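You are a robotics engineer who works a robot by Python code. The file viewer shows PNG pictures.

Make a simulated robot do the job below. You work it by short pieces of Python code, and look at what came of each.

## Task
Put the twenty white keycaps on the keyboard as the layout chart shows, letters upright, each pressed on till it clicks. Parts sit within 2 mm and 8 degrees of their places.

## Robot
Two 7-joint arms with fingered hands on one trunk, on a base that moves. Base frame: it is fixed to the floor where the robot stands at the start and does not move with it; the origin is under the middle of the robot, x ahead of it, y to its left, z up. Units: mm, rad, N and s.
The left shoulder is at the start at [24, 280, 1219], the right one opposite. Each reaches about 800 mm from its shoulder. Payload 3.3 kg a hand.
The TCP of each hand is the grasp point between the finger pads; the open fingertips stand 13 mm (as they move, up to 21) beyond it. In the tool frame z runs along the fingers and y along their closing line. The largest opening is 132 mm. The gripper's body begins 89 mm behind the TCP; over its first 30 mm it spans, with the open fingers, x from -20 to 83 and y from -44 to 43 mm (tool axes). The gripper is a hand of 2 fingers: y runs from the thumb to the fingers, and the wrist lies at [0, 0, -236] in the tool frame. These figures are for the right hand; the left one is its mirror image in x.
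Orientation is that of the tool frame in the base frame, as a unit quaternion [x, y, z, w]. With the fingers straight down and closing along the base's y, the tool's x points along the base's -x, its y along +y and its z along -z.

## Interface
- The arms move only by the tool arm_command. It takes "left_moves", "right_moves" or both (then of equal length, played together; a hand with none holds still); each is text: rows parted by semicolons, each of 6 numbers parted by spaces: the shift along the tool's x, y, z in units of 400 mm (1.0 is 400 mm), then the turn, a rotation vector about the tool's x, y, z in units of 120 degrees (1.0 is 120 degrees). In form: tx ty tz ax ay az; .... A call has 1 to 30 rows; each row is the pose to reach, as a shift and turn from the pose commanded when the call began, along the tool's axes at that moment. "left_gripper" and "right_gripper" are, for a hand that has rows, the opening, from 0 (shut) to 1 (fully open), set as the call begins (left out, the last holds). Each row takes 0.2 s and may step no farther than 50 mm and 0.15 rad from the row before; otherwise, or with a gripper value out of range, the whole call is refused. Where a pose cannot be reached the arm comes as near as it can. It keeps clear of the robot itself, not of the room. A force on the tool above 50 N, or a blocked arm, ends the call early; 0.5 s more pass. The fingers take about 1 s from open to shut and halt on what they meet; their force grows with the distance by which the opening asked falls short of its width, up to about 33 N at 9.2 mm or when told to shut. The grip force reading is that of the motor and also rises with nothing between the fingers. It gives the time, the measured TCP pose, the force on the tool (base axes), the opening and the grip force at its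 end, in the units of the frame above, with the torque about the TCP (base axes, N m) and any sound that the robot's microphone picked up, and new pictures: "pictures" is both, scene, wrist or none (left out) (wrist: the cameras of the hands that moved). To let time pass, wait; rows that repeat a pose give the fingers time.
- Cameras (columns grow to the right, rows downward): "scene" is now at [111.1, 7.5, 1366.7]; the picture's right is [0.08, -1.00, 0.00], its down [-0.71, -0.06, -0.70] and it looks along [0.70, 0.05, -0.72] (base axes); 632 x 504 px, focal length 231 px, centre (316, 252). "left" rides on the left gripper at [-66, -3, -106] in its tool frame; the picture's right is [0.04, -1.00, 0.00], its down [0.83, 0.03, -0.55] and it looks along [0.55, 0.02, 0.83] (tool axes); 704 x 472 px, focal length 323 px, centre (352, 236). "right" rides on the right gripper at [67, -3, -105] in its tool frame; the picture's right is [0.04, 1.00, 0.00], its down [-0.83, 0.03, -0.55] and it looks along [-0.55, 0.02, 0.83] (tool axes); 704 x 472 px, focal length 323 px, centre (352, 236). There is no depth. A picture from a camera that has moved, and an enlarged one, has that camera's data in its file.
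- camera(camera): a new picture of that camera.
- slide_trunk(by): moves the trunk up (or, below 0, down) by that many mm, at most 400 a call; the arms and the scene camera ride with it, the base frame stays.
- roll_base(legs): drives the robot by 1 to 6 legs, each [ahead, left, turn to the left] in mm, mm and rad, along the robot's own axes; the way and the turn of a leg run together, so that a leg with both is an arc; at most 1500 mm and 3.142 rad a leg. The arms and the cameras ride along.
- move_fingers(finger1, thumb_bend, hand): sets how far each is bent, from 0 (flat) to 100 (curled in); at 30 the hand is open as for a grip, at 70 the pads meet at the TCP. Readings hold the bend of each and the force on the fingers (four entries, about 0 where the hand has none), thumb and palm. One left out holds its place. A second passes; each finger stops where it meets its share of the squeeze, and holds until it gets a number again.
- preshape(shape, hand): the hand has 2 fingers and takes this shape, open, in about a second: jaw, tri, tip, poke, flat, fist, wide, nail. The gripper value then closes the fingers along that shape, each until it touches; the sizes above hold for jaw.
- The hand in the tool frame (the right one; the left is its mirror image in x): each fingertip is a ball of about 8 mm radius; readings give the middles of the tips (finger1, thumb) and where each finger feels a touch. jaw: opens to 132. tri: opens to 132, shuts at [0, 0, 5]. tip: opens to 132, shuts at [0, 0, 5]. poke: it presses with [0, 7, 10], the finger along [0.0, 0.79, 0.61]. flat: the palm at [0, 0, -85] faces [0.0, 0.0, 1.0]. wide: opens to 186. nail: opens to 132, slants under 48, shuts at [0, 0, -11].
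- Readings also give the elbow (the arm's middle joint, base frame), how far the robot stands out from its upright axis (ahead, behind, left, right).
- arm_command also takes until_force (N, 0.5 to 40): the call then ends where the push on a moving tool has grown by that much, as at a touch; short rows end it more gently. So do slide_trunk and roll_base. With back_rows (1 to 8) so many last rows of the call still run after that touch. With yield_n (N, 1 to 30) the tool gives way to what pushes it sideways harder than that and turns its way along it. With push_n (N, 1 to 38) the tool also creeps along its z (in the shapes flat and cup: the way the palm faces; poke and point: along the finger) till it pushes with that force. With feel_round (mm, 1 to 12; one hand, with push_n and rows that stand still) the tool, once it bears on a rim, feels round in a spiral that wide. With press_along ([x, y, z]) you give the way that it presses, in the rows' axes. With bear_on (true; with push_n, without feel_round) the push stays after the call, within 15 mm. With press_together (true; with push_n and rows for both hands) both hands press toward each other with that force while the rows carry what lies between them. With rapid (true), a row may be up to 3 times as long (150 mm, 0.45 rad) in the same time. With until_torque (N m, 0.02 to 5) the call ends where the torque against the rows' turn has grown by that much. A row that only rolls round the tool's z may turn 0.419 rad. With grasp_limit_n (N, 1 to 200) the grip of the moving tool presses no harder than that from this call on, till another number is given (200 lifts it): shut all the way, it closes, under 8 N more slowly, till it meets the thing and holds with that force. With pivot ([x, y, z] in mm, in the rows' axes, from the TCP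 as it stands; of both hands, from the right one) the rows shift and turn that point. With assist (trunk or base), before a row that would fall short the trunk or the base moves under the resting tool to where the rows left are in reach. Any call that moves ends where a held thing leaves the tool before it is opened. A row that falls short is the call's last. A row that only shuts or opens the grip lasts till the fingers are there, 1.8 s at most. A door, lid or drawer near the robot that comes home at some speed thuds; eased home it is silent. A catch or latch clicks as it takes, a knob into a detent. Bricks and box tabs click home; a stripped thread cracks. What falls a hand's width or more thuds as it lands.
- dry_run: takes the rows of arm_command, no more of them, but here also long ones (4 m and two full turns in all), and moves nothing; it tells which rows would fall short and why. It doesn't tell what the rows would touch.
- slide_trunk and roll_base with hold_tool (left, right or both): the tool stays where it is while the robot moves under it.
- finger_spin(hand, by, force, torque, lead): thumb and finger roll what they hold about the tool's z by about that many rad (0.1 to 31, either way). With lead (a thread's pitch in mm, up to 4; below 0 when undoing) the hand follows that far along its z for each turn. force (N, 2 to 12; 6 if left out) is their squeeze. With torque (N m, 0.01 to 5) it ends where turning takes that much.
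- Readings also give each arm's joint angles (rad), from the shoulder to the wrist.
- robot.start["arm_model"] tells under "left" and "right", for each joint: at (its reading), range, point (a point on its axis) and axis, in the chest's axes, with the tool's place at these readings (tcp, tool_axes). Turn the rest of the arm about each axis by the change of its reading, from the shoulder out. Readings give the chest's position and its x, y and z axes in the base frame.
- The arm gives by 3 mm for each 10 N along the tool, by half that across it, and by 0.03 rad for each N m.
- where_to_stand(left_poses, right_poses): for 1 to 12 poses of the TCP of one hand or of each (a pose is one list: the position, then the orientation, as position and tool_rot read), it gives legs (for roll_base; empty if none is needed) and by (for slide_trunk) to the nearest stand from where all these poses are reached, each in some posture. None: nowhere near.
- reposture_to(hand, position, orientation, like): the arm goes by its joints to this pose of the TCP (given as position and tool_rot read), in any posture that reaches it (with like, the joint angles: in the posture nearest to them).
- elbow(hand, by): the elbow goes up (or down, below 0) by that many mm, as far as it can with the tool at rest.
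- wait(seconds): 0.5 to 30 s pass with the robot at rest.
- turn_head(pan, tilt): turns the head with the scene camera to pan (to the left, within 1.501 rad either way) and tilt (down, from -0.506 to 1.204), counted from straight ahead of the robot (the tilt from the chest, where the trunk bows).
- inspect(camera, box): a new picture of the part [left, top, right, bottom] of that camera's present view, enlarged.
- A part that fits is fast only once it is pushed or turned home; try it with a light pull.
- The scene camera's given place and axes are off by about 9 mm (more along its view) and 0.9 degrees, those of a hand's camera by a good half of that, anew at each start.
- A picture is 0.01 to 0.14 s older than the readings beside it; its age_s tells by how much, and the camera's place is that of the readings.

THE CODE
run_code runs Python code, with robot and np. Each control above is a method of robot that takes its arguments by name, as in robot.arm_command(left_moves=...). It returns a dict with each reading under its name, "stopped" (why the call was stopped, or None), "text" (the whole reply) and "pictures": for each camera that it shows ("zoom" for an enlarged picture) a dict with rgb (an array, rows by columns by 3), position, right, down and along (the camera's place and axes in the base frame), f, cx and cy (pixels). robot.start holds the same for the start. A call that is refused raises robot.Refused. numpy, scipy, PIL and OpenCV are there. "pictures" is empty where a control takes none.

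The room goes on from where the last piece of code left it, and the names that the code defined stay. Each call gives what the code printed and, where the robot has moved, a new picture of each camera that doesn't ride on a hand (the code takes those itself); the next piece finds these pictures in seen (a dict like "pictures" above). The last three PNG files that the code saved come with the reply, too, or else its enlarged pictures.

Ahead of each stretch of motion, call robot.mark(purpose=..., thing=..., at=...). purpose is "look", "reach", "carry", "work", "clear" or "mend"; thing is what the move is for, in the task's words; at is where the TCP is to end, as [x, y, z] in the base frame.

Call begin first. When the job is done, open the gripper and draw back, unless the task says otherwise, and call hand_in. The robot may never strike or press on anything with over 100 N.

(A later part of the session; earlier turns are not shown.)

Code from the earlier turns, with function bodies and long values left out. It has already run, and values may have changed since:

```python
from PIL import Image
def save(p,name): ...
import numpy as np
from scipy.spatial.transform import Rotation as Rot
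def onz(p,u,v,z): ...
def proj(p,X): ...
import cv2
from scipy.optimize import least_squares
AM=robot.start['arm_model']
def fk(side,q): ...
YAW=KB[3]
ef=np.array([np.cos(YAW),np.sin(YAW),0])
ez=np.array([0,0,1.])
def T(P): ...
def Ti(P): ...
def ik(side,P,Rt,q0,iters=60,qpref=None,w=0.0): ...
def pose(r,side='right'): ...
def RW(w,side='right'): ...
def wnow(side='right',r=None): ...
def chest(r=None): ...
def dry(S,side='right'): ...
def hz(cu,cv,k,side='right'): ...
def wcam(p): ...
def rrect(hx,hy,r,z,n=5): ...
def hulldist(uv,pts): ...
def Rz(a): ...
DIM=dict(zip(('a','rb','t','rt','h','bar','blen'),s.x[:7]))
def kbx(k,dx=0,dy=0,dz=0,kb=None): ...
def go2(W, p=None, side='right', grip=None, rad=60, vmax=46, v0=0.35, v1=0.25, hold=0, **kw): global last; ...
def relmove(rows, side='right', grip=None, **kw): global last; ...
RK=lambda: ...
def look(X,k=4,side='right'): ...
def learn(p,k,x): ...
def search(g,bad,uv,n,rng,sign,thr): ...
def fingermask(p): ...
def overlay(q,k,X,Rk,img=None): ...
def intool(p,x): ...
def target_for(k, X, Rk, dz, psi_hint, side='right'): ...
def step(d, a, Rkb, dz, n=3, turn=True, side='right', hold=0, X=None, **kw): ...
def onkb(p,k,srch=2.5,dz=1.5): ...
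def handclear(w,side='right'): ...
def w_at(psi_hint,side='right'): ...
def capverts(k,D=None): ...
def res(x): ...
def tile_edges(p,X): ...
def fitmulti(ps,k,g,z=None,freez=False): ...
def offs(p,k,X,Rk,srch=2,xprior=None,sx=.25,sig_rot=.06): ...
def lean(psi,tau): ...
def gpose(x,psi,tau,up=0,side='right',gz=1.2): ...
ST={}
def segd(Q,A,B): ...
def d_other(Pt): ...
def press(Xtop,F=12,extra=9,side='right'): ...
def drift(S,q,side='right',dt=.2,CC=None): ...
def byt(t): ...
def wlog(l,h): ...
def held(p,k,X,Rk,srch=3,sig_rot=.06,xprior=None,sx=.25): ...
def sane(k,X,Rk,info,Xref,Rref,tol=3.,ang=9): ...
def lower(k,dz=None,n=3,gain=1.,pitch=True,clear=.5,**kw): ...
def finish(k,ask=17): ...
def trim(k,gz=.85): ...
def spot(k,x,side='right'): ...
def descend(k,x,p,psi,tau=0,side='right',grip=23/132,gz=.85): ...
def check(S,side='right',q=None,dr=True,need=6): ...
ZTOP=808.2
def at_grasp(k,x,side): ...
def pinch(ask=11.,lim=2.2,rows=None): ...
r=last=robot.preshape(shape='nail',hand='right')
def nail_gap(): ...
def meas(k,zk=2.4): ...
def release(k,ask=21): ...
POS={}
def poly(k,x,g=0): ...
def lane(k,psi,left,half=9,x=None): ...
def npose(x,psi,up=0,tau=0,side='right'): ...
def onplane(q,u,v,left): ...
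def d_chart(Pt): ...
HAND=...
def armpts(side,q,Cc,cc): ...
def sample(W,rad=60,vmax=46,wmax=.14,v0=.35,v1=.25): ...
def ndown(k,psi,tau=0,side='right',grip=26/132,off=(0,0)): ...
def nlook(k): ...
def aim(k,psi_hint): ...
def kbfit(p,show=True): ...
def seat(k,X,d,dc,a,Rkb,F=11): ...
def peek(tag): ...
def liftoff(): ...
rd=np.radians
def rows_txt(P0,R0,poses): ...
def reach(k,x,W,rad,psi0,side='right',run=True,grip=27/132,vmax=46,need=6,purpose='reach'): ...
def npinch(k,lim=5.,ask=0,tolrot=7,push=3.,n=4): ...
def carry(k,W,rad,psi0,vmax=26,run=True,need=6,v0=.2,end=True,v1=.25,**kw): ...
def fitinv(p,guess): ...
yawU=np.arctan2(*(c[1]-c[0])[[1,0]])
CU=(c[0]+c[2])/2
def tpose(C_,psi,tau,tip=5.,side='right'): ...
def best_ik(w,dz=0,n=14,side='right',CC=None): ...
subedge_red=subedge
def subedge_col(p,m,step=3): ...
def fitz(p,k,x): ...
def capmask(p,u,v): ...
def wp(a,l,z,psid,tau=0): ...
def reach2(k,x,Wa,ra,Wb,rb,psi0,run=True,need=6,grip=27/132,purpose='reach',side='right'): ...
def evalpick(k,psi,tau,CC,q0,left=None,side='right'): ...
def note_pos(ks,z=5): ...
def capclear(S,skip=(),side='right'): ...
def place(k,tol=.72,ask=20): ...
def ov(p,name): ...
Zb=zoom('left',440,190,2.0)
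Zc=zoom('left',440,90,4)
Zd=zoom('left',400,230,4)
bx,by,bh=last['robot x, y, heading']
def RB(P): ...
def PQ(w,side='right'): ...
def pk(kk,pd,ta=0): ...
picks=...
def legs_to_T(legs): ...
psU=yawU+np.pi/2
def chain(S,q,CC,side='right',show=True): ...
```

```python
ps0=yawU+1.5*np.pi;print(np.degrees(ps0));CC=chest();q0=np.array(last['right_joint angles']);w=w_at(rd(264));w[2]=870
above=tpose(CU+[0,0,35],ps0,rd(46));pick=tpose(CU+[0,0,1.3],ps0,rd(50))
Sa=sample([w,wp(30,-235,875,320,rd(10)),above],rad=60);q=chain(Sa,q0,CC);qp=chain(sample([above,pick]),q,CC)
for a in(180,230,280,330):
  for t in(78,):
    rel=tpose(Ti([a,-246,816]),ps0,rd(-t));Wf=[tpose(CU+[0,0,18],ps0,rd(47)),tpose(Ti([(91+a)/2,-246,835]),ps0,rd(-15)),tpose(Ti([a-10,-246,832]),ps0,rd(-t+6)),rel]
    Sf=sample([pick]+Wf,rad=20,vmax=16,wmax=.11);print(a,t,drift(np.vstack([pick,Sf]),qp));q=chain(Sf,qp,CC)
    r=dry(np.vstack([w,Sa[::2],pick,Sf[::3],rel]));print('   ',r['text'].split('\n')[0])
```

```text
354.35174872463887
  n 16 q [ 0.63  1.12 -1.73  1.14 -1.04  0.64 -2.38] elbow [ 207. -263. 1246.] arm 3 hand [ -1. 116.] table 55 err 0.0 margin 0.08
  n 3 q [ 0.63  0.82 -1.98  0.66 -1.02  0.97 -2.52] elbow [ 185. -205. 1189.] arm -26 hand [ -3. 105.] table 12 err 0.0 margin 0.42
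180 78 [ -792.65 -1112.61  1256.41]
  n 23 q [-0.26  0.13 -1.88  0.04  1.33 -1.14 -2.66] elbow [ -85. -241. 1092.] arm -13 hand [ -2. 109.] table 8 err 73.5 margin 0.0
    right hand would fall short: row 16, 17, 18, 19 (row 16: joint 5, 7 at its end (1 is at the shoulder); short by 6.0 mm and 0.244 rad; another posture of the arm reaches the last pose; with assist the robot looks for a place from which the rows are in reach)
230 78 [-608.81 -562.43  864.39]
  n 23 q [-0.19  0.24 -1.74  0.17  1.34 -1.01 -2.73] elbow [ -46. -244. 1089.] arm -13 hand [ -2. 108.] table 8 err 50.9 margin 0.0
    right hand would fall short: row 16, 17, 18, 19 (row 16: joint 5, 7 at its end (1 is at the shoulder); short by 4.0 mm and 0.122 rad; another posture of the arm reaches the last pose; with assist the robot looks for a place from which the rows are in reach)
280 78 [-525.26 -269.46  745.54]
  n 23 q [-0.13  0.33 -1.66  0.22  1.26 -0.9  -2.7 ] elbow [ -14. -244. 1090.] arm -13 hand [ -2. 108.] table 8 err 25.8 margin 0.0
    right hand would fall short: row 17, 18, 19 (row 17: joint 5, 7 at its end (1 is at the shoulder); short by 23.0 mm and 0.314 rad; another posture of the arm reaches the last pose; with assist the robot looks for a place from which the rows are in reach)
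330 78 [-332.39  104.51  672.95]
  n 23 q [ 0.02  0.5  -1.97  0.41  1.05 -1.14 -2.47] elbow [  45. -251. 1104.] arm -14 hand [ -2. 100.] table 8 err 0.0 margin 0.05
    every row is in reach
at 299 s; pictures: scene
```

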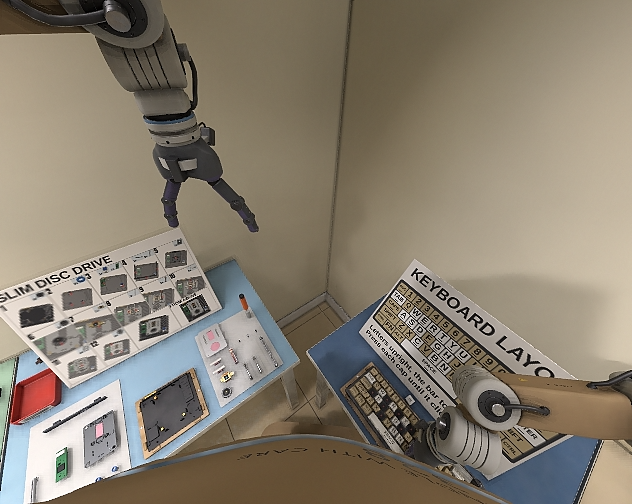

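```python
HANDN=list(HAND)
HANDJ=[((0,s*y,z),r_) for y,z,r_ in((22,5,9),(32,-22,12),(42,-55,14),(36,-75,12)) for s in(1,-1)]+HANDN[8:]
HAND=HANDJ
def chain(S,q,CC,side='right',show=True):
    Cc,cc=CC;mn=(1e9,0);me=0;mg=9;rg=np.array(AM[side]['range'])
    for i,w_ in enumerate(S):
        q,e=ik(side,Cc.T@(w_[:3]-cc),Cc.T@RW(w_,side),q);A,r_,Wp=armpts(side,q,Cc,cc);mn=min(mn,((np.minimum(np.minimum(d_chart(A),d_other(A)),423-A[:,0])-r_).min(),i));me=max(me,e);mg=min(mg,np.minimum(q-rg[:,0],rg[:,1]-q).min())
    hc=np.array([handclear(w_,side) for w_ in S]).min(0);tb=min(min((w_[:3]+RW(w_,side)@np.array(c_))[2]-r_-800 for c_,r_ in HAND[6:]) for w_ in S)
    if show:print('  n',len(S),'q',q,'elbow',T(Wp[3]).round(),'arm',round(mn[0]),'at',mn[1],'hand',hc.round(),'table',round(tb),'err',round(me,1),'margin',round(mg,2))
    return q
Cc,cc=chest()
for dz in(-60,-90,-120):
  for dy in(0,-8):
    CC=(Cc,cc+[0,0,dz]);ps=ps0+rd(dy);print('dz',dz,'yaw off',dy)
    above=tpose(CU+[0,0,35],ps,rd(46));pick=tpose(CU+[0,0,1.3],ps,rd(50));hi=above.copy();hi[2]-=dz
    q=chain(sample([w,wp(25,-238,880-dz*.6,320,rd(10)),hi],rad=60),q0,chest());qp=chain(sample([above,pick]),q,CC)
    for a in(250,320):
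        t=78;rel=tpose(Ti([a,-246,816]),ps0,rd(-t));Wf=[tpose(Ti([91,-240,828]),ps,rd(47)),tpose(Ti([110,-246,835]),ps0,rd(5)),tpose(Ti([a-15,-246,832]),ps0,rd(-t+8)),rel]
        Sf=sample([pick]+Wf,rad=20,vmax=16,wmax=.11);print('  ',a,drift(np.vstack([pick,Sf]),qp,CC=CC).round(),end='');q=chain(Sf,qp,CC)
HAND=HANDN
```

```text
dz -60 yaw off 0
  n 16 q [ 0.56  1.31 -1.45  1.42 -1.2   0.52 -2.34] elbow [ 207. -303. 1288.] arm 24 at 15 hand [ 24. 116.] table 115 err 0.0 margin 0.07
  n 3 q [ 0.59  1.1  -1.56  1.06 -1.28  0.64 -2.54] elbow [ 205. -262. 1182.] arm 6 at 2 hand [  9. 105.] table 12 err 0.0 margin 0.18
   250 [-1200.   895.   605.]  n 23 q [ 0.06  0.44 -2.57  0.54  1.47 -1.74 -2.69] elbow [  39. -246. 1041.] arm 10 at 0 hand [ 11. 108.] table 8 err 101.6 margin 0.0
   320 [-520. -354.  565.]  n 23 q [-0.06  0.62 -1.71  0.69  1.47 -0.97 -3.  ] elbow [  60. -279. 1059.] arm 10 at 0 hand [11. 94.] table 8 err 55.6 margin 0.0
dz -60 yaw off -8
  n 15 q [ 0.5   1.37 -1.46  1.44 -1.07  0.61 -2.24] elbow [ 202. -316. 1298.] arm 45 at 14 hand [ 29. 118.] table 115 err 0.0 margin 0.07
  n 3 q [ 0.53  1.16 -1.56  1.09 -1.16  0.74 -2.43] elbow [ 202. -279. 1190.] arm 27 at 2 hand [ 16. 107.] table 12 err 0.0 margin 0.3
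   250 [-1182.   862.   607.]  n 23 q [ 0.06  0.44 -2.57  0.54  1.47 -1.74 -2.69] elbow [  39. -246. 1041.] arm 29 at 0 hand [ 18. 110.] table 8 err 101.4 margin 0.0
   320 [-536. -347.  547.]  n 23 q [-0.06  0.62 -1.71  0.69  1.47 -0.97 -3.  ] elbow [  60. -279. 1059.] arm 29 at 0 hand [18. 94.] table 8 err 55.6 margin 0.0
dz -90 yaw off 0
  n 16 q [ 0.51  1.4  -1.33  1.55 -1.26  0.51 -2.3 ] elbow [ 204. -318. 1309.] arm 34 at 15 hand [ 26. 116.] table 136 err 0.0 margin 0.04
  n 3 q [ 0.54  1.21 -1.4   1.22 -1.35  0.57 -2.49] elbow [ 206. -285. 1174.] arm 15 at 0 hand [  9. 105.] table 12 err 0.0 margin 0.12
   250 [ -179. -1828.  1665.]  n 23 q [-0.2   0.14 -1.05  0.03  1.47 -0.33 -2.9 ] elbow [ -56. -214.  993.] arm 13 at 2 hand [ 11. 108.] table 8 err 130.0 margin 0.0
   320 [-157. -459.  643.]  n 23 q [-0.03  0.67 -1.77  0.74  1.47 -1.01 -3.  ] elbow [  74. -282. 1037.] arm 13 at 2 hand [11. 94.] table 8 err 77.8 margin 0.0
dz -90 yaw off -8
  n 15 q [ 0.44  1.46 -1.34  1.56 -1.12  0.59 -2.2 ] elbow [ 200. -330. 1321.] arm 55 at 14 hand [ 41. 118.] table 136 err 0.0 margin 0.04
  n 3 q [ 0.47  1.27 -1.4   1.25 -1.23  0.67 -2.39] elbow [ 202. -301. 1183.] arm 31 at 0 hand [ 16. 107.] table 12 err 0.0 margin 0.24
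   250 [ -172. -1776.  1660.]  n 23 q [-0.2   0.14 -1.06  0.03  1.47 -0.34 -2.9 ] elbow [ -56. -215.  993.] arm 32 at 1 hand [ 18. 110.] table 8 err 130.0 margin 0.0
   320 [-396. -435.  608.]  n 23 q [-0.03  0.67 -1.77  0.74  1.47 -1.01 -3.  ] elbow [  74. -282. 1037.] arm 32 at 1 hand [18. 94.] table 8 err 77.8 margin 0.0
dz -120 yaw off 0
  n 16 q [ 1.1   1.49 -1.92  1.68 -1.21  0.56 -2.23] elbow [ 207. -324. 1340.] arm 51 at 15 hand [ 39. 116.] table 136 err 0.8 margin 0.0
  n 3 q [ 1.01  1.32 -1.99  1.45 -1.14  0.68 -2.31] elbow [ 220. -289. 1190.] arm 10 at 0 hand [  9. 105.] table 12 err 0.0 margin 0.28
   250 [  -31. -1303.  1701.]  n 23 q [-0.2   0.16 -1.09  0.03  1.47 -0.37 -2.88] elbow [ -54. -219.  964.] arm 10 at 1 hand [ 11. 108.] table 8 err 148.6 margin 0.0
   320 [  42. -559.  635.]  n 23 q [ 0.03  0.75 -1.88  0.84  1.47 -1.08 -3.  ] elbow [  96. -286. 1020.] arm 10 at 1 hand [11. 94.] table 8 err 97.6 margin 0.0
dz -120 yaw off -8
  n 15 q [ 1.27  1.55 -2.14  1.68 -1.11  0.62 -2.15] elbow [ 199. -338. 1348.] arm 69 at 14 hand [ 50. 118.] table 137 err 1.2 margin 0.0
  n 3 q [ 1.14  1.37 -2.22  1.48 -0.94  0.77 -2.18] elbow [ 217. -300. 1203.] arm 30 at 0 hand [ 16. 107.] table 12 err 0.0 margin 0.35
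   250 [2332. 4791. 1916.]  n 23 q [ 0.69  0.83 -2.57  1.74 -0.22 -2.01 -1.27] elbow [ 190. -214. 1077.] arm 8 at 22 hand [ 18. 110.] table 8 err 153.8 margin 0.0
   320 [ 120. -565.  622.]  n 23 q [ 0.03  0.75 -1.88  0.84  1.47 -1.08 -3.  ] elbow [  96. -286. 1020.] arm 31 at 1 hand [18. 94.] table 8 err 97.6 margin 0.0
at 299 s; pictures: none, as the robot has not moved
```

```python
HAND=HANDJ
ql=np.array(last['left_joint angles']);wl=wnow('left');print(T(wl[:3]),np.degrees(wl[3:]))
def lp(C_,ps,t,roll=0):
    # left hand pointing toward ps, tilted t from the vertical, rolled about its own axis; C_: middle of the fingertips
    w_=np.r_[C_,ps+roll,lean(ps,-rd(t))];w_[:3]-=RW(w_,'left')@[0,0,5];return w_
for dz in(0,-35):
  for hd in(0,-15):
    CC=(Cc,cc+[0,0,dz]);ps=YAW+rd(hd);SP=Ti([-15,225,808.2]);print('dz',dz,'dir',hd);w0=wl.copy();w0[2]+=dz
    pre=lp(SP+[0,0,25]-25*np.array([np.cos(ps),np.sin(ps),0]),ps,72);pick=lp(SP,ps,75)
    q=chain(sample([w0,lp(Ti([-90,270,960]),ps+rd(15),45),pre,pick],rad=[80,10]),ql,CC,'left')
    for sg in(1,-1):
        Wf=[lp(SP+[0,0,25],ps,74,sg*.2),lp(SP+[0,0,35],ps,74,sg*np.pi/2),lp(SP+[0,0,20],ps,76,sg*(np.pi-.2)),lp(SP+[0,0,2],ps,78,sg*np.pi)];Sf=sample([pick]+Wf,rad=15,vmax=12)
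        print('   roll',sg,'camera at',T(Wf[1][:3]+RW(Wf[1],'left')@[-68,0,-112]).round(),drift(np.vstack([pick,Sf]),q,'left',CC=CC).round(),end='');chain(Sf,q,CC,'left')
HAND=HANDN
for dz in(0,-35):
    CC=(Cc,cc+[0,0,dz]);print('right, dz',dz)
    for pd in(174,264,354,444):
        q=chain(sample([w_at(rd(264))+[0,0,30,0,0,0],np.r_[kbx('U',dz=4),rd(pd),0,0]]),q0,CC)
```

```text
[-173.67  445.03 1248.8 ] [44.52 -0.04  0.11]
dz 0 dir 0
  n 15 q [ 0.31 -0.17 -2.57  0.08  0.96 -0.11 -3.  ] elbow [-381.  196. 1094.] arm 312 at 14 hand [100. 429.] table -48 err 81.8 margin 0.0
   roll 1 camera at [-127.  293.  875.] [111. -82. 108.]  n 26 q [ 0.23 -0.18 -1.17  0.23  0.37  0.79 -1.09] elbow [-363.  196. 1101.] arm 308 at 25 hand [100. 423.] table -44 err 11.7 margin 0.0
   roll -1 camera at [-127.  157.  875.] [-417.  199.  480.]  n 26 q [ 1.14 -0.4  -2.57  0.03  1.47  1.91 -3.  ] elbow [-227.  281. 1240.] arm 272 at 22 hand [100. 423.] table -44 err 609.9 margin 0.0
dz 0 dir -15
  n 16 q [ 0.42 -0.1  -2.57  0.13  0.98  0.16 -3.  ] elbow [-377.  233. 1099.] arm 310 at 15 hand [ 95. 423.] table -48 err 105.9 margin 0.0
   roll 1 camera at [-106.  320.  875.] [-351.   33.    8.]  n 26 q [ 0.38 -0.09 -1.06  0.25 -0.26  0.9  -1.51] elbow [-356.  249. 1110.] arm 304 at 25 hand [ 95. 421.] table -44 err 24.0 margin 0.0
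   roll -1 camera at [-141.  188.  875.] [  2.  85. 281.]  n 26 q [ 1.12 -0.4  -2.57  0.03  1.47  1.83 -3.  ] elbow [-228.  280. 1238.] arm 269 at 22 hand [ 95. 421.] table -44 err 625.6 margin 0.0
dz -35 dir 0
  n 15 q [ 0.29 -0.18 -2.55  0.03  1.01 -0.09 -3.  ] elbow [-381.  190. 1059.] arm 304 at 14 hand [100. 429.] table -48 err 118.6 margin 0.0
   roll 1 camera at [-127.  293.  875.] [-33.  24.  56.]  n 26 q [ 0.27 -0.18 -2.43  0.03  1.05  0.    0.06] elbow [-382.  186. 1059.] arm 300 at 11 hand [100. 423.] table -44 err 43.7 margin 0.0
   roll -1 camera at [-127.  157.  875.] [-263.  147.  369.]  n 26 q [ 1.18 -0.4  -2.57  0.03  1.47  1.9  -3.  ] elbow [-223.  285. 1216.] arm 262 at 21 hand [100. 423.] table -44 err 578.5 margin 0.0
dz -35 dir -15
  n 16 q [ 0.4  -0.11 -2.56  0.04  1.04  0.2  -2.95] elbow [-377.  226. 1063.] arm 302 at 15 hand [ 95. 423.] table -48 err 103.8 margin 0.0
   roll 1 camera at [-106.  320.  875.] [-235.   -8.  -67.]  n 26 q [ 0.42 -0.04 -2.13  0.3   0.92  0.46 -0.21] elbow [-377.  245. 1066.] arm 299 at 8 hand [ 95. 421.] table -44 err 29.1 margin 0.0
   roll -1 camera at [-141.  188.  875.] [-122.   89.  180.]  n 26 q [ 1.17 -0.4  -2.57  0.03  1.47  1.82 -3.  ] elbow [-224.  284. 1213.] arm 259 at 22 hand [ 95. 421.] table -44 err 594.6 margin 0.0
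right, dz 0
  n 14 q [ 0.59  0.63 -1.43  1.92 -1.32 -0.88  1.99] elbow [ 166. -156. 1166.] arm 66 at 13 hand [ 64. 350.] table 89 err 0.0 margin 0.12
  n 3 q [ 0.73  0.63 -1.63  1.93 -1.22 -0.82  0.48] elbow [ 180. -138. 1183.] arm 73 at 2 hand [ 40. 333.] table 89 err 0.0 margin 0.16
  n 14 q [ 0.87  0.6  -1.83  1.94 -1.11 -0.77 -1.03] elbow [ 191. -116. 1201.] arm 74 at 0 hand [ 53. 312.] table 89 err 0.0 margin 0.13
  n 25 q [ 1.01  0.54 -2.05  1.96 -0.98 -0.72 -2.52] elbow [ 197.  -88. 1222.] arm 74 at 0 hand [ 40. 321.] table 89 err 0.0 margin 0.12
right, dz -35
  n 14 q [ 0.93  0.6  -1.79  2.08 -1.29 -0.75  2.31] elbow [ 198. -108. 1179.] arm 62 at 13 hand [ 64. 350.] table 89 err 0.0 margin 0.13
  n 3 q [ 1.01  0.58 -1.91  2.09 -1.21 -0.73  0.77] elbow [ 202.  -95. 1192.] arm 72 at 2 hand [ 40. 333.] table 89 err 0.0 margin 0.18
  n 14 q [ 1.08  0.55 -2.02  2.09 -1.13 -0.7  -0.78] elbow [ 204.  -82. 1204.] arm 75 at 0 hand [ 53. 312.] table 89 err 0.0 margin 0.13
  n 25 q [ 1.2   0.49 -2.19  2.1  -1.   -0.67 -2.31] elbow [ 205.  -58. 1224.] arm 79 at 0 hand [ 40. 321.] table 89 err 0.0 margin 0.17
at 299 s; pictures: none, as the robot has not moved
```

```python
HAND=HANDJ;print(np.array(AM['left']['range']).T)
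for dz in(0,-35,-70):
  for hd in(0,):
    CC=(Cc,cc+[0,0,dz]);ps=YAW+rd(hd);SP=Ti([-15,225,808.2]);pick=lp(SP,ps,75);rel=lp(SP+[0,0,2],ps,78,np.pi);print('dz',dz)
    for j7 in(-1.5,0,1.5):
        q,e=ik('left',CC[0].T@(pick[:3]-CC[1]),CC[0].T@RW(pick,'left'),[0,0,-.5,1.,0,0,j7]);print(' pick',q,round(e,1),T(armpts('left',q,*CC)[2][3]).round())
    for j3 in(-1.2,-.8,-.4,0,.4):
        q,e=ik('left',CC[0].T@(pick[:3]-CC[1]),CC[0].T@RW(pick,'left'),[0,0,j3,1.,0,0,q[6]]);print('   j3',j3,q,round(e,1),T(armpts('left',q,*CC)[2][3]).round())
HAND=HANDN
```

```text
[[-1.15 -0.4  -2.57  0.03 -1.47 -2.01 -3.  ]
 [ 2.97  2.57  2.57  2.51  1.47  2.01  3.  ]]
dz 0
 pick [ 0.26 -0.17 -0.27  0.2  -0.64  0.61  0.9 ] 0.0 [-364.  227. 1103.]
 pick [ 0.2  -0.16 -0.28  0.32 -0.62  0.56  0.94] 0.0 [-376.  218. 1098.]
 pick [ 0.12 -0.07 -0.7   0.6  -0.21  0.56  1.44] 0.0 [-406.  207. 1088.]
   j3 -1.2 [ 0.14 -0.04 -0.92  0.62  0.02  0.57  1.68] 0.0 [-409.  211. 1088.]
   j3 -0.8 [ 0.13 -0.04 -0.86  0.62 -0.04  0.57  1.62] 0.0 [-409.  210. 1088.]
   j3 -0.4 [ 0.12 -0.07 -0.7   0.6  -0.2   0.56  1.44] 0.0 [-406.  207. 1088.]
   j3 0 [ 0.12 -0.11 -0.51  0.54 -0.4   0.55  1.23] 0.0 [-398.  206. 1090.]
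   j3 0.4 [ 0.17 -0.15 -0.33  0.41 -0.57  0.54  1.01] 0.0 [-384.  212. 1094.]
dz -35
 pick [-0.01 -0.34  0.44  0.72 -0.97 -0.1   0.53] 0.0 [-389.  151. 1059.]
 pick [-0.06 -0.17 -0.13  0.88 -0.67  0.19  0.97] 0.0 [-424.  163. 1050.]
 pick [-0.01  0.02 -0.66  0.99 -0.22  0.33  1.45] 0.0 [-450.  195. 1046.]
   j3 -1.2 [ 0.06  0.09 -0.94  1.    0.03  0.34  1.7 ] 0.0 [-453.  217. 1047.]
   j3 -0.8 [ 0.04  0.07 -0.86  1.   -0.04  0.34  1.62] 0.0 [-453.  211. 1046.]
   j3 -0.4 [-0.01  0.02 -0.67  0.99 -0.22  0.33  1.45] 0.0 [-450.  196. 1046.]
   j3 0 [-0.05 -0.05 -0.45  0.96 -0.41  0.29  1.26] 0.0 [-443.  180. 1047.]
   j3 0.4 [-0.05 -0.08 -0.37  0.94 -0.48  0.27  1.19] 0.0 [-439.  175. 1047.]
dz -70
 pick [-0.17 -0.33  0.19  1.11 -0.87 -0.12  0.83] 0.0 [-414.  116. 1025.]
 pick [-0.18 -0.18 -0.12  1.17 -0.67  0.03  1.06] 0.0 [-442.  135. 1016.]
 pick [-0.09  0.07 -0.65  1.24 -0.22  0.17  1.48] 0.0 [-475.  188. 1010.]
   j3 -1.2 [ 0.02  0.17 -0.95  1.25  0.04  0.18  1.71] 0.0 [-478.  223. 1012.]
   j3 -0.8 [-0.02  0.14 -0.85  1.25 -0.04  0.18  1.64] 0.0 [-479.  212. 1011.]
   j3 -0.4 [-0.08  0.07 -0.65  1.24 -0.22  0.17  1.48] 0.0 [-476.  189. 1010.]
   j3 0 [-0.14 -0.03 -0.43  1.22 -0.42  0.13  1.3 ] 0.0 [-465.  164. 1011.]
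   j3 0.4 [-0.17 -0.16 -0.16  1.18 -0.64  0.04  1.09] 0.0 [-446.  138. 1015.]
at 299 s; pictures: none, as the robot has not moved
```

```python
xT=np.r_[Ti([77,30.7,0])[:2],YAW,808.2];psi=YAW+np.pi;w=w_at(rd(264))
W=[np.r_[w[:2],852,w[3]-.1,0,0],np.r_[Ti([70,26,854]),psi+.08,0,0],npose(xT+[1,0,0,0],psi,38)]
check(sample([w]+W,rad=[15,15]));assert ST['ok']
robot.mark(purpose='mend',thing='keycap T',at=[float(xT[0]),float(xT[1]),798.])
r=go2(W,p=hz(0,0,1),grip=28/132,rad=[15,15],psi0=rd(264),grasp_limit_n=15)
HT=look(xT[[0,1,3]],5);save(HT,'a.png');save(hz(352,236,1.5),'b.png')
```

```text
rows 14 hand to chart 28 at 13 to wall 303 | sim q [ 0.71  0.64 -1.38  1.75 -1.29 -0.72  1.81] elbow [ 182.58 -139.63 1185.27] arm clear 70 max err 0.0
    every row is in reach
t 302.2 stop None pos [600.3 120.5 833.9] T [ 80.12  30.73 833.9 ] F [-0.6, 0.5, 0.6] open 26.7 grip 0.1
    ["right joints allow a turn about the tool's z of: [1.222, -5.236]"]
    n 14 err [ 2.11 -0.28 -1.7 ] [-0.05 -0.22  0.13] q [ 0.82  0.65 -1.56  1.77 -1.2  -0.66  1.87] elbow [ 195.82 -128.09 1199.  ]
at 302 s; pictures: scene, a.png, b.png
```

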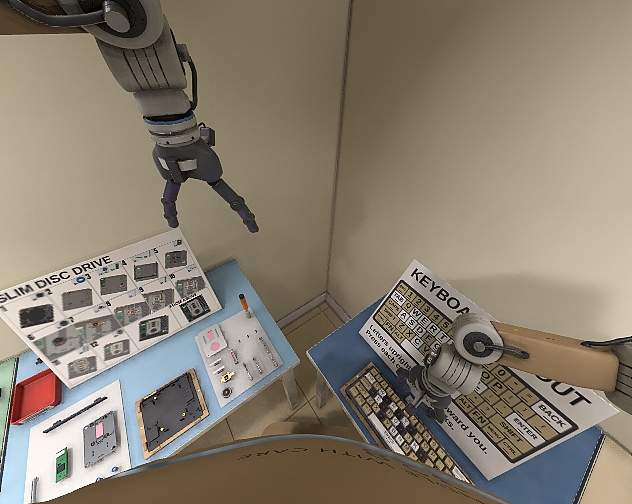

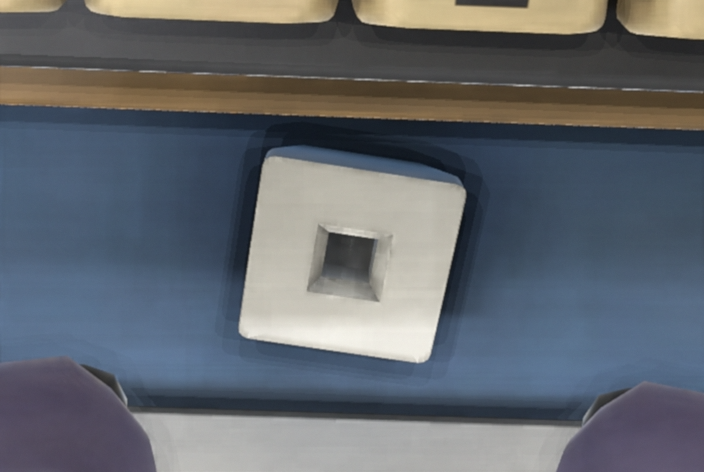

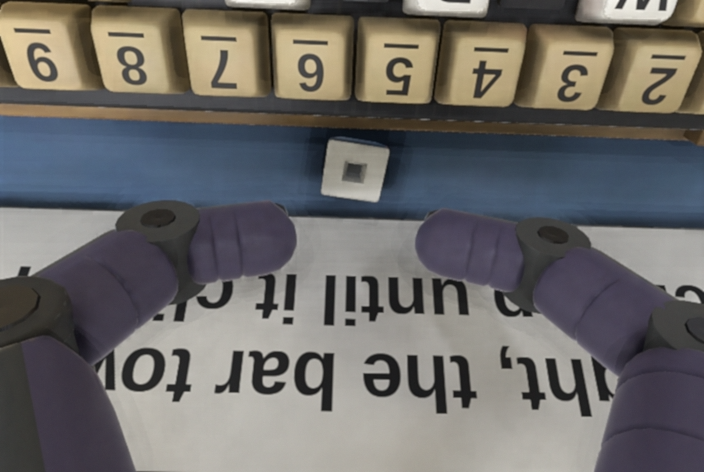

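```python
VU=rrect(DIM['a'],DIM['a'],.8,0)
def fitunder(p,x):
    q=wcam(p);e_=subedge_red(p,capmask(p,*proj(q,[x[0],x[1],ZTOP])))
    f=lambda v:hulldist(proj(q,VU@Rz(v[2]).T+[v[0],v[1],v[3]]),e_)
    s=least_squares(f,np.array(x,float),loss='cauchy',f_scale=1.,x_scale=[1,1,.1,1]);z=.7*ZTOP+.3*s.x[3]
    s2=least_squares(lambda v:f(np.r_[v,z]),s.x[:3],loss='cauchy',f_scale=1.,x_scale=[1,1,.1]);im=np.ascontiguousarray(np.asarray(p['rgb']).astype(np.uint8))
    cv2.polylines(im,[np.round((proj(q,VU@Rz(s2.x[2]).T+[*s2.x[:2],z])-.5)*8).astype(np.int32)],True,(255,0,0),1,cv2.LINE_AA,3)
    return np.r_[s2.x,z],s.x,np.median(np.abs(s2.fun)),im
xT,xs,rms,im=fitunder(HT,xT+[0,0,.1,0]);Image.fromarray(im).save('a.png');print(T(xT[[0,1,3]]),np.degrees(xT[2]-YAW),xs[3],rms)
q_=wcam(HT)
for z in(804,808,812):print('frame edge',z,T(onz(q_,352,116,z)).round(1))
print('chart foot',T(onz(q_,352,414,801)).round(1),T(onz(q_,352,400,800)).round(1))
```

```text
[ 78.66  30.38 808.21] -6.786599189301604 808.2231543141871 0.1372722214958486
frame edge 804 [ 66.4  30.  804. ]
frame edge 808 [ 64.8  29.9 808. ]
frame edge 812 [ 63.3  29.8 812. ]
chart foot [ 98.8  31.7 801. ] [ 97.8  31.6 800. ]
at 302 s; pictures: a.png
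```

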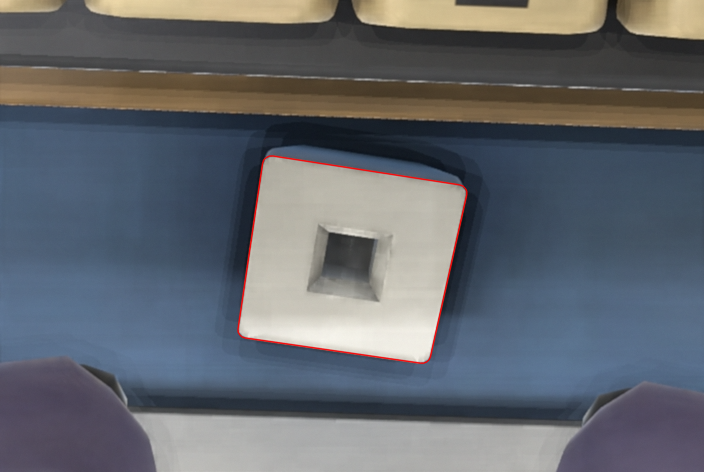

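```python
psi=YAW+np.pi-rd(3.5);xg=xT.copy();xg[:2]+=1.6*ef[:2];wg=npose(xg,psi,-.6)
r=go2([npose(xg,psi,18),wg],p=HT,grip=27/132,rad=5,vmax=5,v0=1,v1=.5,psi0=psi,until_force=2.5)
print(r['right_finger forces'],r.get('right_touch'))
H2=hz(352,240,4.5);x2,xs,rms,im=fitunder(H2,xT);Image.fromarray(im).save('a.png');X,Rk=intool(H2,x2);print(X,rms,xs[3]);save(hz(352,236,1.5),'b.png')
```

```text
t 304.8 stop stopped in row 9 (right hand): the force on the tool changed by as much as was asked; the commanded pose now lies on the row's line, as far along as the tool got pos [599.  122.5 797.8] T [ 78.63  32.59 797.8 ] F [-0.6, -0.3, 2.0] open 27.8 grip 0.1
    ["right joints allow a turn about the tool's z of: [4.712, -5.236]", "stopped in row 9 (right hand): the force on the tool changed by as much as was asked; the commanded pose now lies on the row's line, as far along as the tool got"]
    n 9 err [-1.41  2.36  0.8 ] [-0.33  0.11 -0.01] q [ 0.77  0.62 -1.61  1.64 -1.03 -0.67  1.78] elbow [ 184.08 -127.25 1187.2 ]
[0.4, 0.0, 0.1, 0.1, 0.6, 0.0] [[0.1, 16.9, -3.4], [-0.5, -21.9, -2.9]]
[  0.35  -0.85 -10.22] 0.43861167966664993 808.7709656229459
at 305 s; pictures: scene, a.png, b.png
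```

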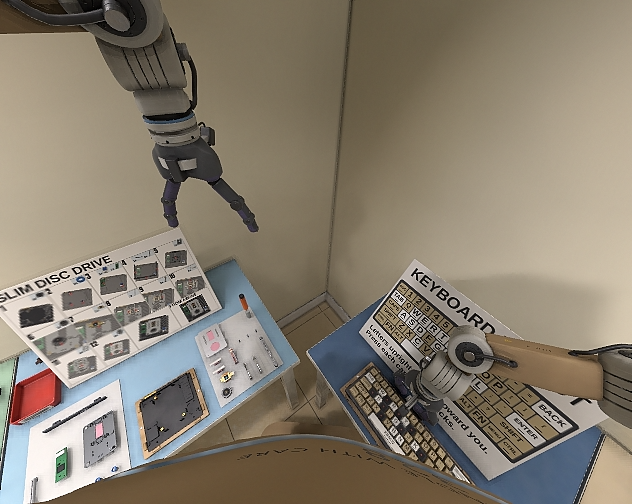

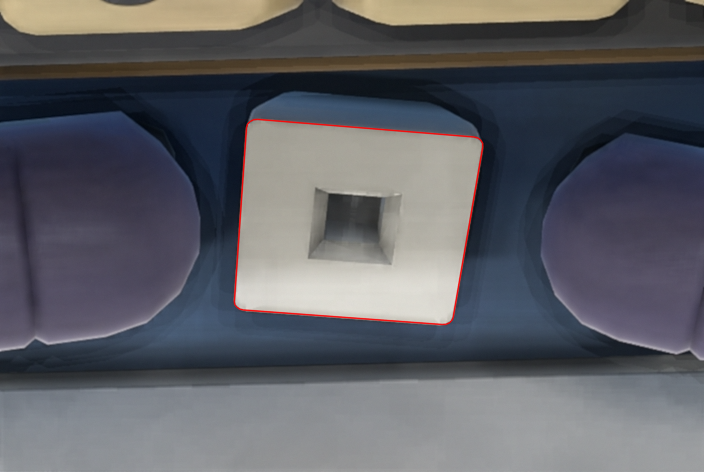

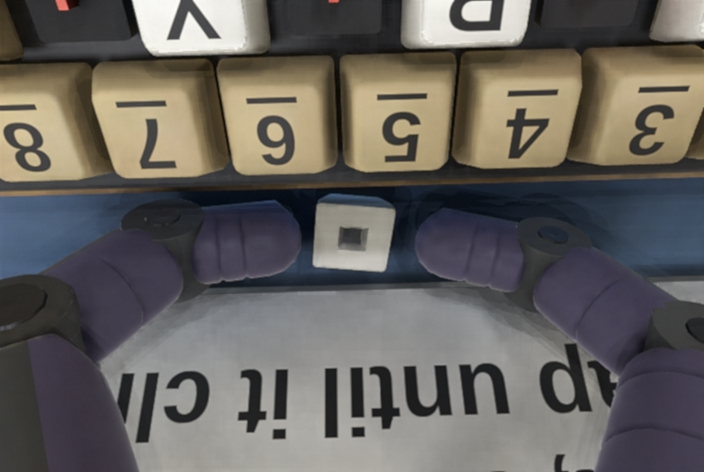

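```python
def inv_pinch():
    r=relmove([[0,0,0]]*4,grip=0,grasp_limit_n=3.2,push_n=2.);print('  tips',r['right_fingertips'],r.get('right_touch'),r['right_finger forces']);save(hz(352,240,4.5),'a.png')
    f=r['right_finger forces'];assert min(f[0],f[4])>1.3 and r['right_opening']>12
    n=pose(last,'right')[1].T@ez;r=relmove([n*z for z in(0,.5,1.2,2.2,3.5,5.5)]);print('  tips',r['right_fingertips'],r.get('right_touch'),r['right_finger forces']);ST['A']=hz(352,240,4.5);save(ST['A'],'b.png')
inv_pinch()
```

```text
t 306.4 stop None pos [599.4 122.1 797.5] T [ 79.06  32.23 797.5 ] F [-0.9, -0.4, 2.5] open 14.7 grip 3.1
    ["right joints allow a turn about the tool's z of: [4.712, -5.236]"]
  tips [[0.2, 14.0, -11.0], [0.3, -16.9, -12.7]] [[-0.5, 8.1, -10.2], [0.2, -13.7, -8.3]] [3.1, 0.0, 0.1, 0.0, 4.6, 0.0]
t 308.1 stop None pos [600.1 121.6 800.7] T [ 79.81  31.81 800.7 ] F [0.4, 0.1, -0.6] open 14.4 grip 2.7
    ["right joints allow a turn about the tool's z of: [4.712, -5.236]"]
  tips [[0.2, 14.0, -11.0], [0.6, -16.7, -10.7]] [[0.0, 8.2, -10.9], [-0.1, -10.9, -10.5]] [2.8, 0.0, 0.0, 0.0, 2.7, 0.1]
at 308 s; pictures: scene, a.png, b.png
```

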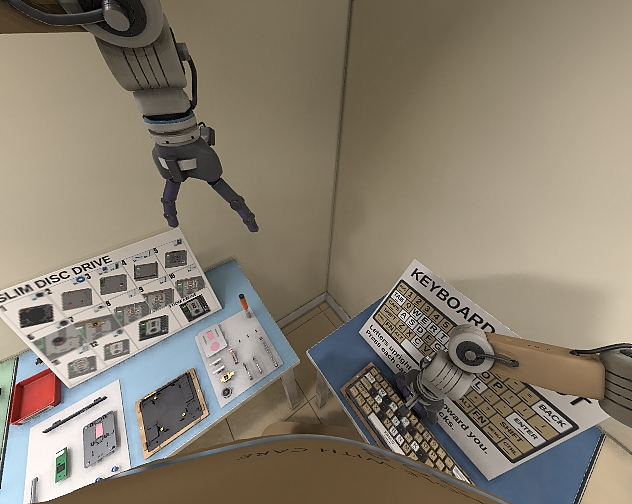

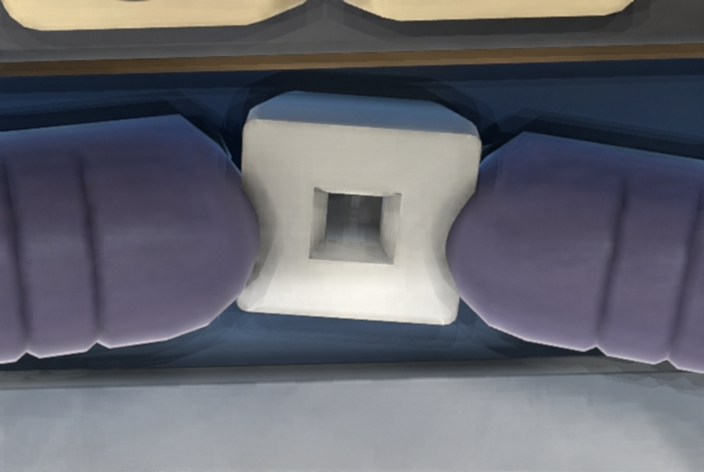

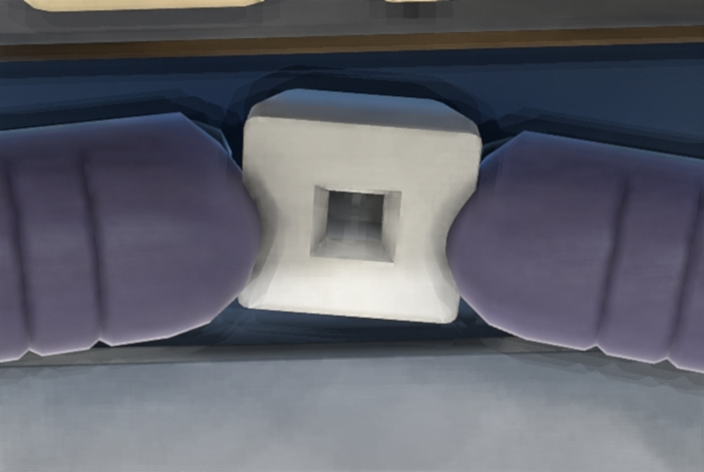

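```python
SP=Ti([-15,225,808.2]);w=w_at(psi);ps2=YAW+np.pi+rd(3.3);wg=npose(SP,ps2,-1.)
W=[np.r_[w[:2],843,w[3],0,0],np.r_[Ti([35,205,845]),ps2,0,0],np.r_[SP[:2],825,ps2,0,0],npose(SP,ps2,5)]
S=sample([w]+W,rad=[12,40,12],vmax=22,v0=.2);check(S);assert ST['ok'];print(drift(np.vstack([w,S]),last['right_joint angles']))
robot.mark(purpose='mend',thing='keycap T',at=[float(SP[0]),float(SP[1]),798.])
r=go2(W,p=ST['A'],rad=[12,40,12],vmax=22,v0=.2,psi0=psi);assert not r['stopped'];print(r.get('right_touch'));save(hz(352,240,4.5),'a.png')
r=relmove([[0,0,z] for z in(2,4,6,8,10)],until_force=1.2);print(r['right_finger forces']);save(hz(352,240,4.5),'b.png')
```

```text
rows 17 hand to chart 10 at 0 to wall 301 | sim q [ 0.93 -0.2  -1.65  0.65 -1.07 -0.41  1.59] elbow [  38.79   54.59 1201.74] arm clear 67 max err 0.0
    every row is in reach
[-2.71 30.55 73.92]
t 312.5 stop None pos [525.5 321.6 802.6] T [-14.23 223.43 802.6 ] F [0.9, -0.1, -0.1] open 12.3 grip 2.9
    ["right joints allow a turn about the tool's z of: [2.094, -1.92]"]
    n 17 err [ 0.61 -1.64  0.  ] [ 0.09 -0.12 -0.11] q [ 0.94 -0.17 -1.68  0.74 -1.09 -0.41  1.66] elbow [  46.06   53.87 1200.7 ]
[[0.5, 9.1, -8.4], [-0.6, -9.3, -9.3]]
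t 313.9 stop stopped in row 4 (right hand): the force on the tool changed by as much as was asked; the commanded pose now lies on the row's line, as far along as the tool got pos [525.9 322.  796.3] T [-13.88 223.87 796.3 ] F [0.1, -0.4, 1.1] open 12.4 grip 2.8
    ["right joints allow a turn about the tool's z of: [2.269, -1.571]", "stopped in row 4 (right hand): the force on the tool changed by as much as was asked; the commanded pose now lies on the row's line, as far along as the tool got"]
[3.1, 0.0, 0.1, 0.1, 2.9, 0.1]
at 314 s; pictures: scene, a.png, b.png
```

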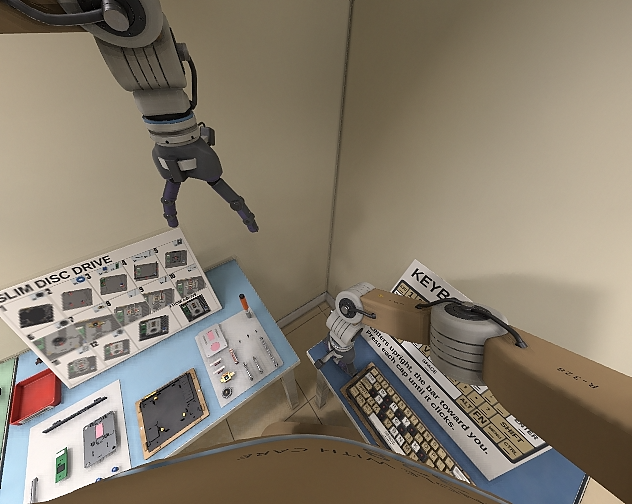

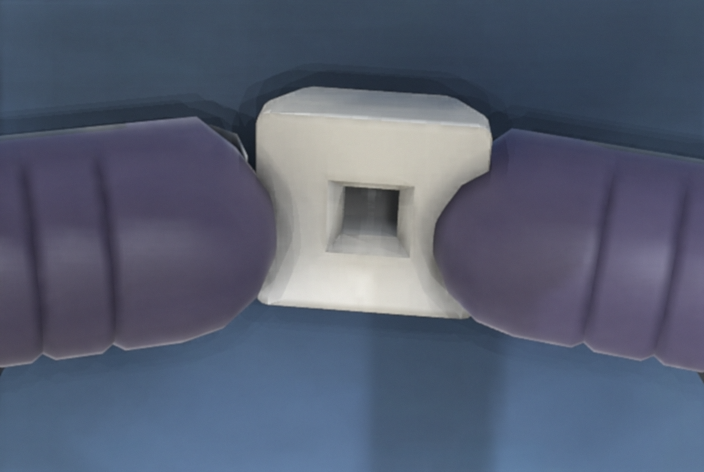

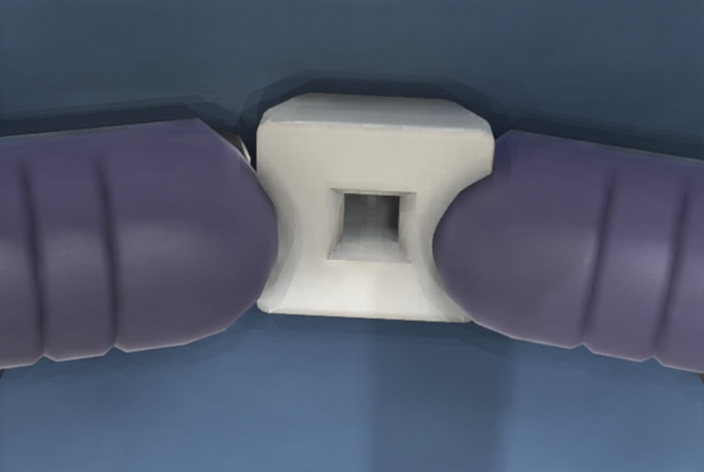

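```python
robot.mark(purpose='clear',thing='keycap T',at=[float(v) for v in Ti([15,70,880])])
r=relmove([[0,0,0],[0,0,-1]],grip=28/132)
H2=hz(352,240,4.5);xT,xs,rms,im=fitunder(H2,np.r_[SP[:2],YAW,808.2]);Image.fromarray(im).save('a.png');print(T(xT[[0,1,3]]),np.degrees(xT[2]-YAW),xs[3],rms)
w=w_at(psi);W=[np.r_[w[:2],850,w[3]+.1,0,0],wp(15,85,872,264)]
check(sample([w]+W,rad=25));assert ST['ok'] and rms<1
r=go2(W,p=H2,rad=25,psi0=psi);save(hz(352,236,1),'b.png')
```

```text
t 315.4 stop None pos [525.4 322.6 797.9] T [-14.43 224.42 797.9 ] F [0.9, -0.4, 0.8] open 27.2 grip 0.0
    ["right joints allow a turn about the tool's z of: [2.094, -1.571]"]
[-15.93 224.35 808.13] 3.7670323903830356 807.9583354182346 0.2734137541389998
rows 14 hand to chart 66 at 13 to wall 340 | sim q [ 1.15  0.32 -1.91  1.82 -1.2  -0.51  0.78] elbow [ 175.96  -15.85 1246.32] arm clear 132 max err 0.0
    every row is in reach
t 319.1 stop None pos [542.6 180.2 870.9] T [ 16.79  84.42 870.9 ] F [-0.6, -0.5, 0.1] open 27.3 grip 0.0
    ["right joints allow a turn about the tool's z of: [2.269, -4.014]"]
    n 14 err [ 1.72 -0.75 -1.1 ] [ 0.16  0.08 -0.09] q [ 1.14  0.34 -1.89  1.84 -1.23 -0.53  0.79] elbow [ 177.9   -18.73 1243.3 ]
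at 319 s; pictures: scene, a.png, b.png
```

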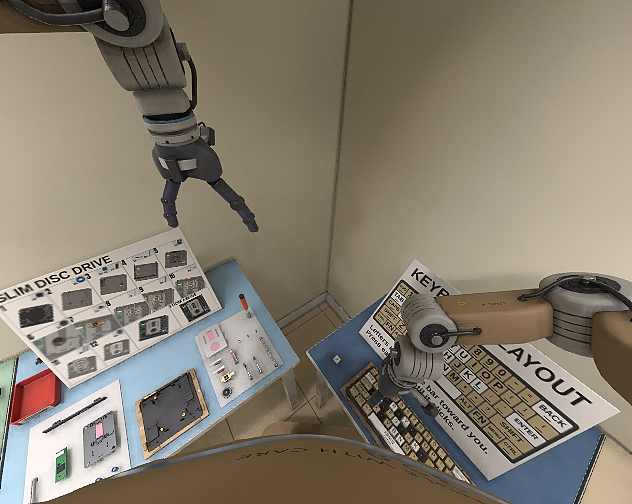

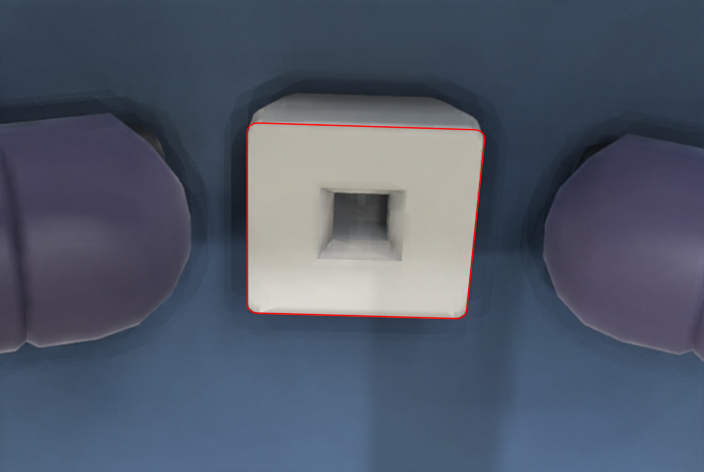

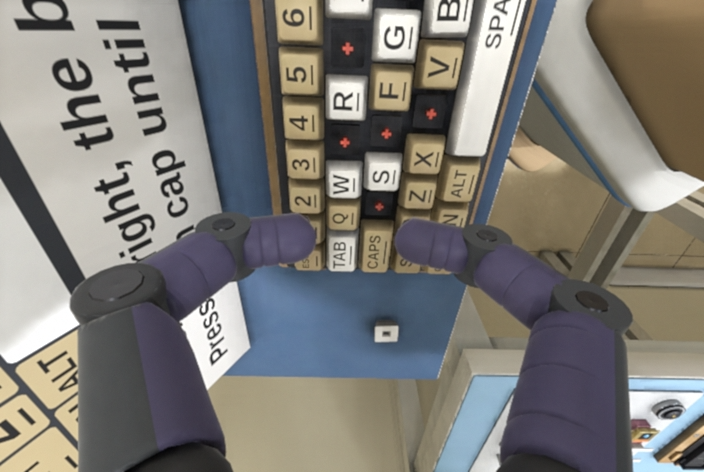

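```python
Hs=hz(352,236,1);q_=wcam(Hs);print('own corner',T(onz(q_,441,378,800)).round(),'front edge',T(onz(q_,466,290,800)).round(),'other corner',[T(onz(q_,470,349,z)).round() for z in(760,800)],[T(onz(q_,600,352,z)).round() for z in(760,800)])
psL=xT[2];CT=xT[[0,1,3]].copy();dirL=np.array([np.cos(psL),np.sin(psL),0]);HAND=HANDJ;CC=chest()
pre=lp(CT-70*dirL+[0,0,95],psL,62);qg,e=ik('left',CC[0].T@(pre[:3]-CC[1]),CC[0].T@RW(pre,'left'),[.1,0,-.9,1.2,0,.4,1.6]);print(qg,e,T(armpts('left',qg,*CC)[2][3]).round())
ql=np.array(last['left_joint angles'])
for t in np.linspace(0,1,11):
    q=ql+(qg-ql)*t;p_,R_,pts,ax=fk('left',q);P=CC[1]+CC[0]@p_;Rm=CC[0]@R_;A,r_,Wp=armpts('left',q,*CC);print(round(t,1),'tcp',T(P).round(),'wrist',T(Wp[5]).round(),'elbow',T(Wp[3]).round(),'cam',T(P+Rm@[-68,0,-112]).round())
pick=lp(CT,psL,75);q=chain(sample([pre,lp(CT-15*dirL+[0,0,22],psL,74),pick],rad=15),qg,CC,'left')
for sg in(1,-1):
    Wf=[lp(CT+[0,0,20],psL,75,sg*.2),lp(CT+[0,0,30],psL,75,sg*np.pi/2),lp(CT+[0,0,18],psL,76,sg*(np.pi-.2)),lp(CT+[0,0,3],psL,78,sg*np.pi)];Sf=sample([pick]+Wf,rad=15,vmax=12)
    print('   roll',sg,'camera at',T(Wf[1][:3]+RW(Wf[1],'left')@[-68,0,-112]).round(),drift(np.vstack([pick,Sf]),q,'left',CC=CC).round(),end='');chain(Sf,q,CC,'left')
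HAND=HANDN
```

```text
own corner [-76. 294. 800.] front edge [-72. 183. 800.] other corner [array([-118.,  303.,  760.]), array([-92., 251., 800.])] [array([-259.,  302.,  760.]), array([-207.,  251.,  800.])]
[-0.23  0.34 -0.85  1.79  0.06 -0.31  1.63] 0.024892074344735747 [-557.  203. 1094.]
0.0 tcp [-176.  442. 1252.] wrist [-176.  442. 1488.] elbow [-385.  409. 1545.] cam [-132.  494. 1364.]
0.1 tcp [-131.  394. 1178.] wrist [-146.  433. 1411.] elbow [-362.  435. 1488.] cam [-107.  472. 1281.]
0.2 tcp [ -95.  329. 1121.] wrist [-129.  413. 1339.] elbow [-348.  450. 1424.] cam [ -96.  431. 1203.]
0.3 tcp [ -65.  259. 1085.] wrist [-123.  385. 1276.] elbow [-345.  453. 1356.] cam [ -98.  374. 1137.]
0.4 tcp [ -38.  197. 1070.] wrist [-126.  355. 1222.] elbow [-352.  444. 1290.] cam [-106.  307. 1090.]
0.5 tcp [ -14.  154. 1068.] wrist [-136.  325. 1177.] elbow [-369.  423. 1228.] cam [-115.  238. 1067.]
0.6 tcp [   5.  136. 1067.] wrist [-153.  297. 1138.] elbow [-395.  391. 1175.] cam [-118.  181. 1065.]
0.7 tcp [  15.  143. 1055.] wrist [-177.  273. 1103.] elbow [-429.  351. 1132.] cam [-114.  149. 1075.]
0.8 tcp [   8.  167. 1024.] wrist [-208.  251. 1071.] elbow [-469.  304. 1104.] cam [-110.  149. 1079.]
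0.9 tcp [-25. 197. 972.] wrist [-248.  229. 1042.] elbow [-513.  254. 1091.] cam [-118.  176. 1061.]
1.0 tcp [-90. 219. 905.] wrist [-298.  206. 1017.] elbow [-557.  203. 1094.] cam [-157.  215. 1018.]
  n 5 q [ 0.09 -0.06 -0.86  0.65  0.05  0.55  1.64] elbow [-412.  197. 1086.] arm 308 at 4 hand [100. 428.] table -48 err 0.0 margin 0.34
   roll 1 camera at [-133.  285.  868.] [-1626.   -85.  -110.]  n 25 q [ 0.28 -0.37  2.09  0.14 -0.47 -0.97  2.09] elbow [-366.  185. 1099.] arm 309 at 0 hand [100. 424.] table -44 err 8.8 margin 0.0
   roll -1 camera at [-124.  149.  868.] [-65. -61. 101.]  n 25 q [ 0.19 -0.2  -1.18  0.24  0.48  0.75 -1.04] elbow [-364.  184. 1100.] arm 309 at 0 hand [100. 424.] table -44 err 0.0 margin 0.19
at 319 s; pictures: none, as the robot has not moved
```

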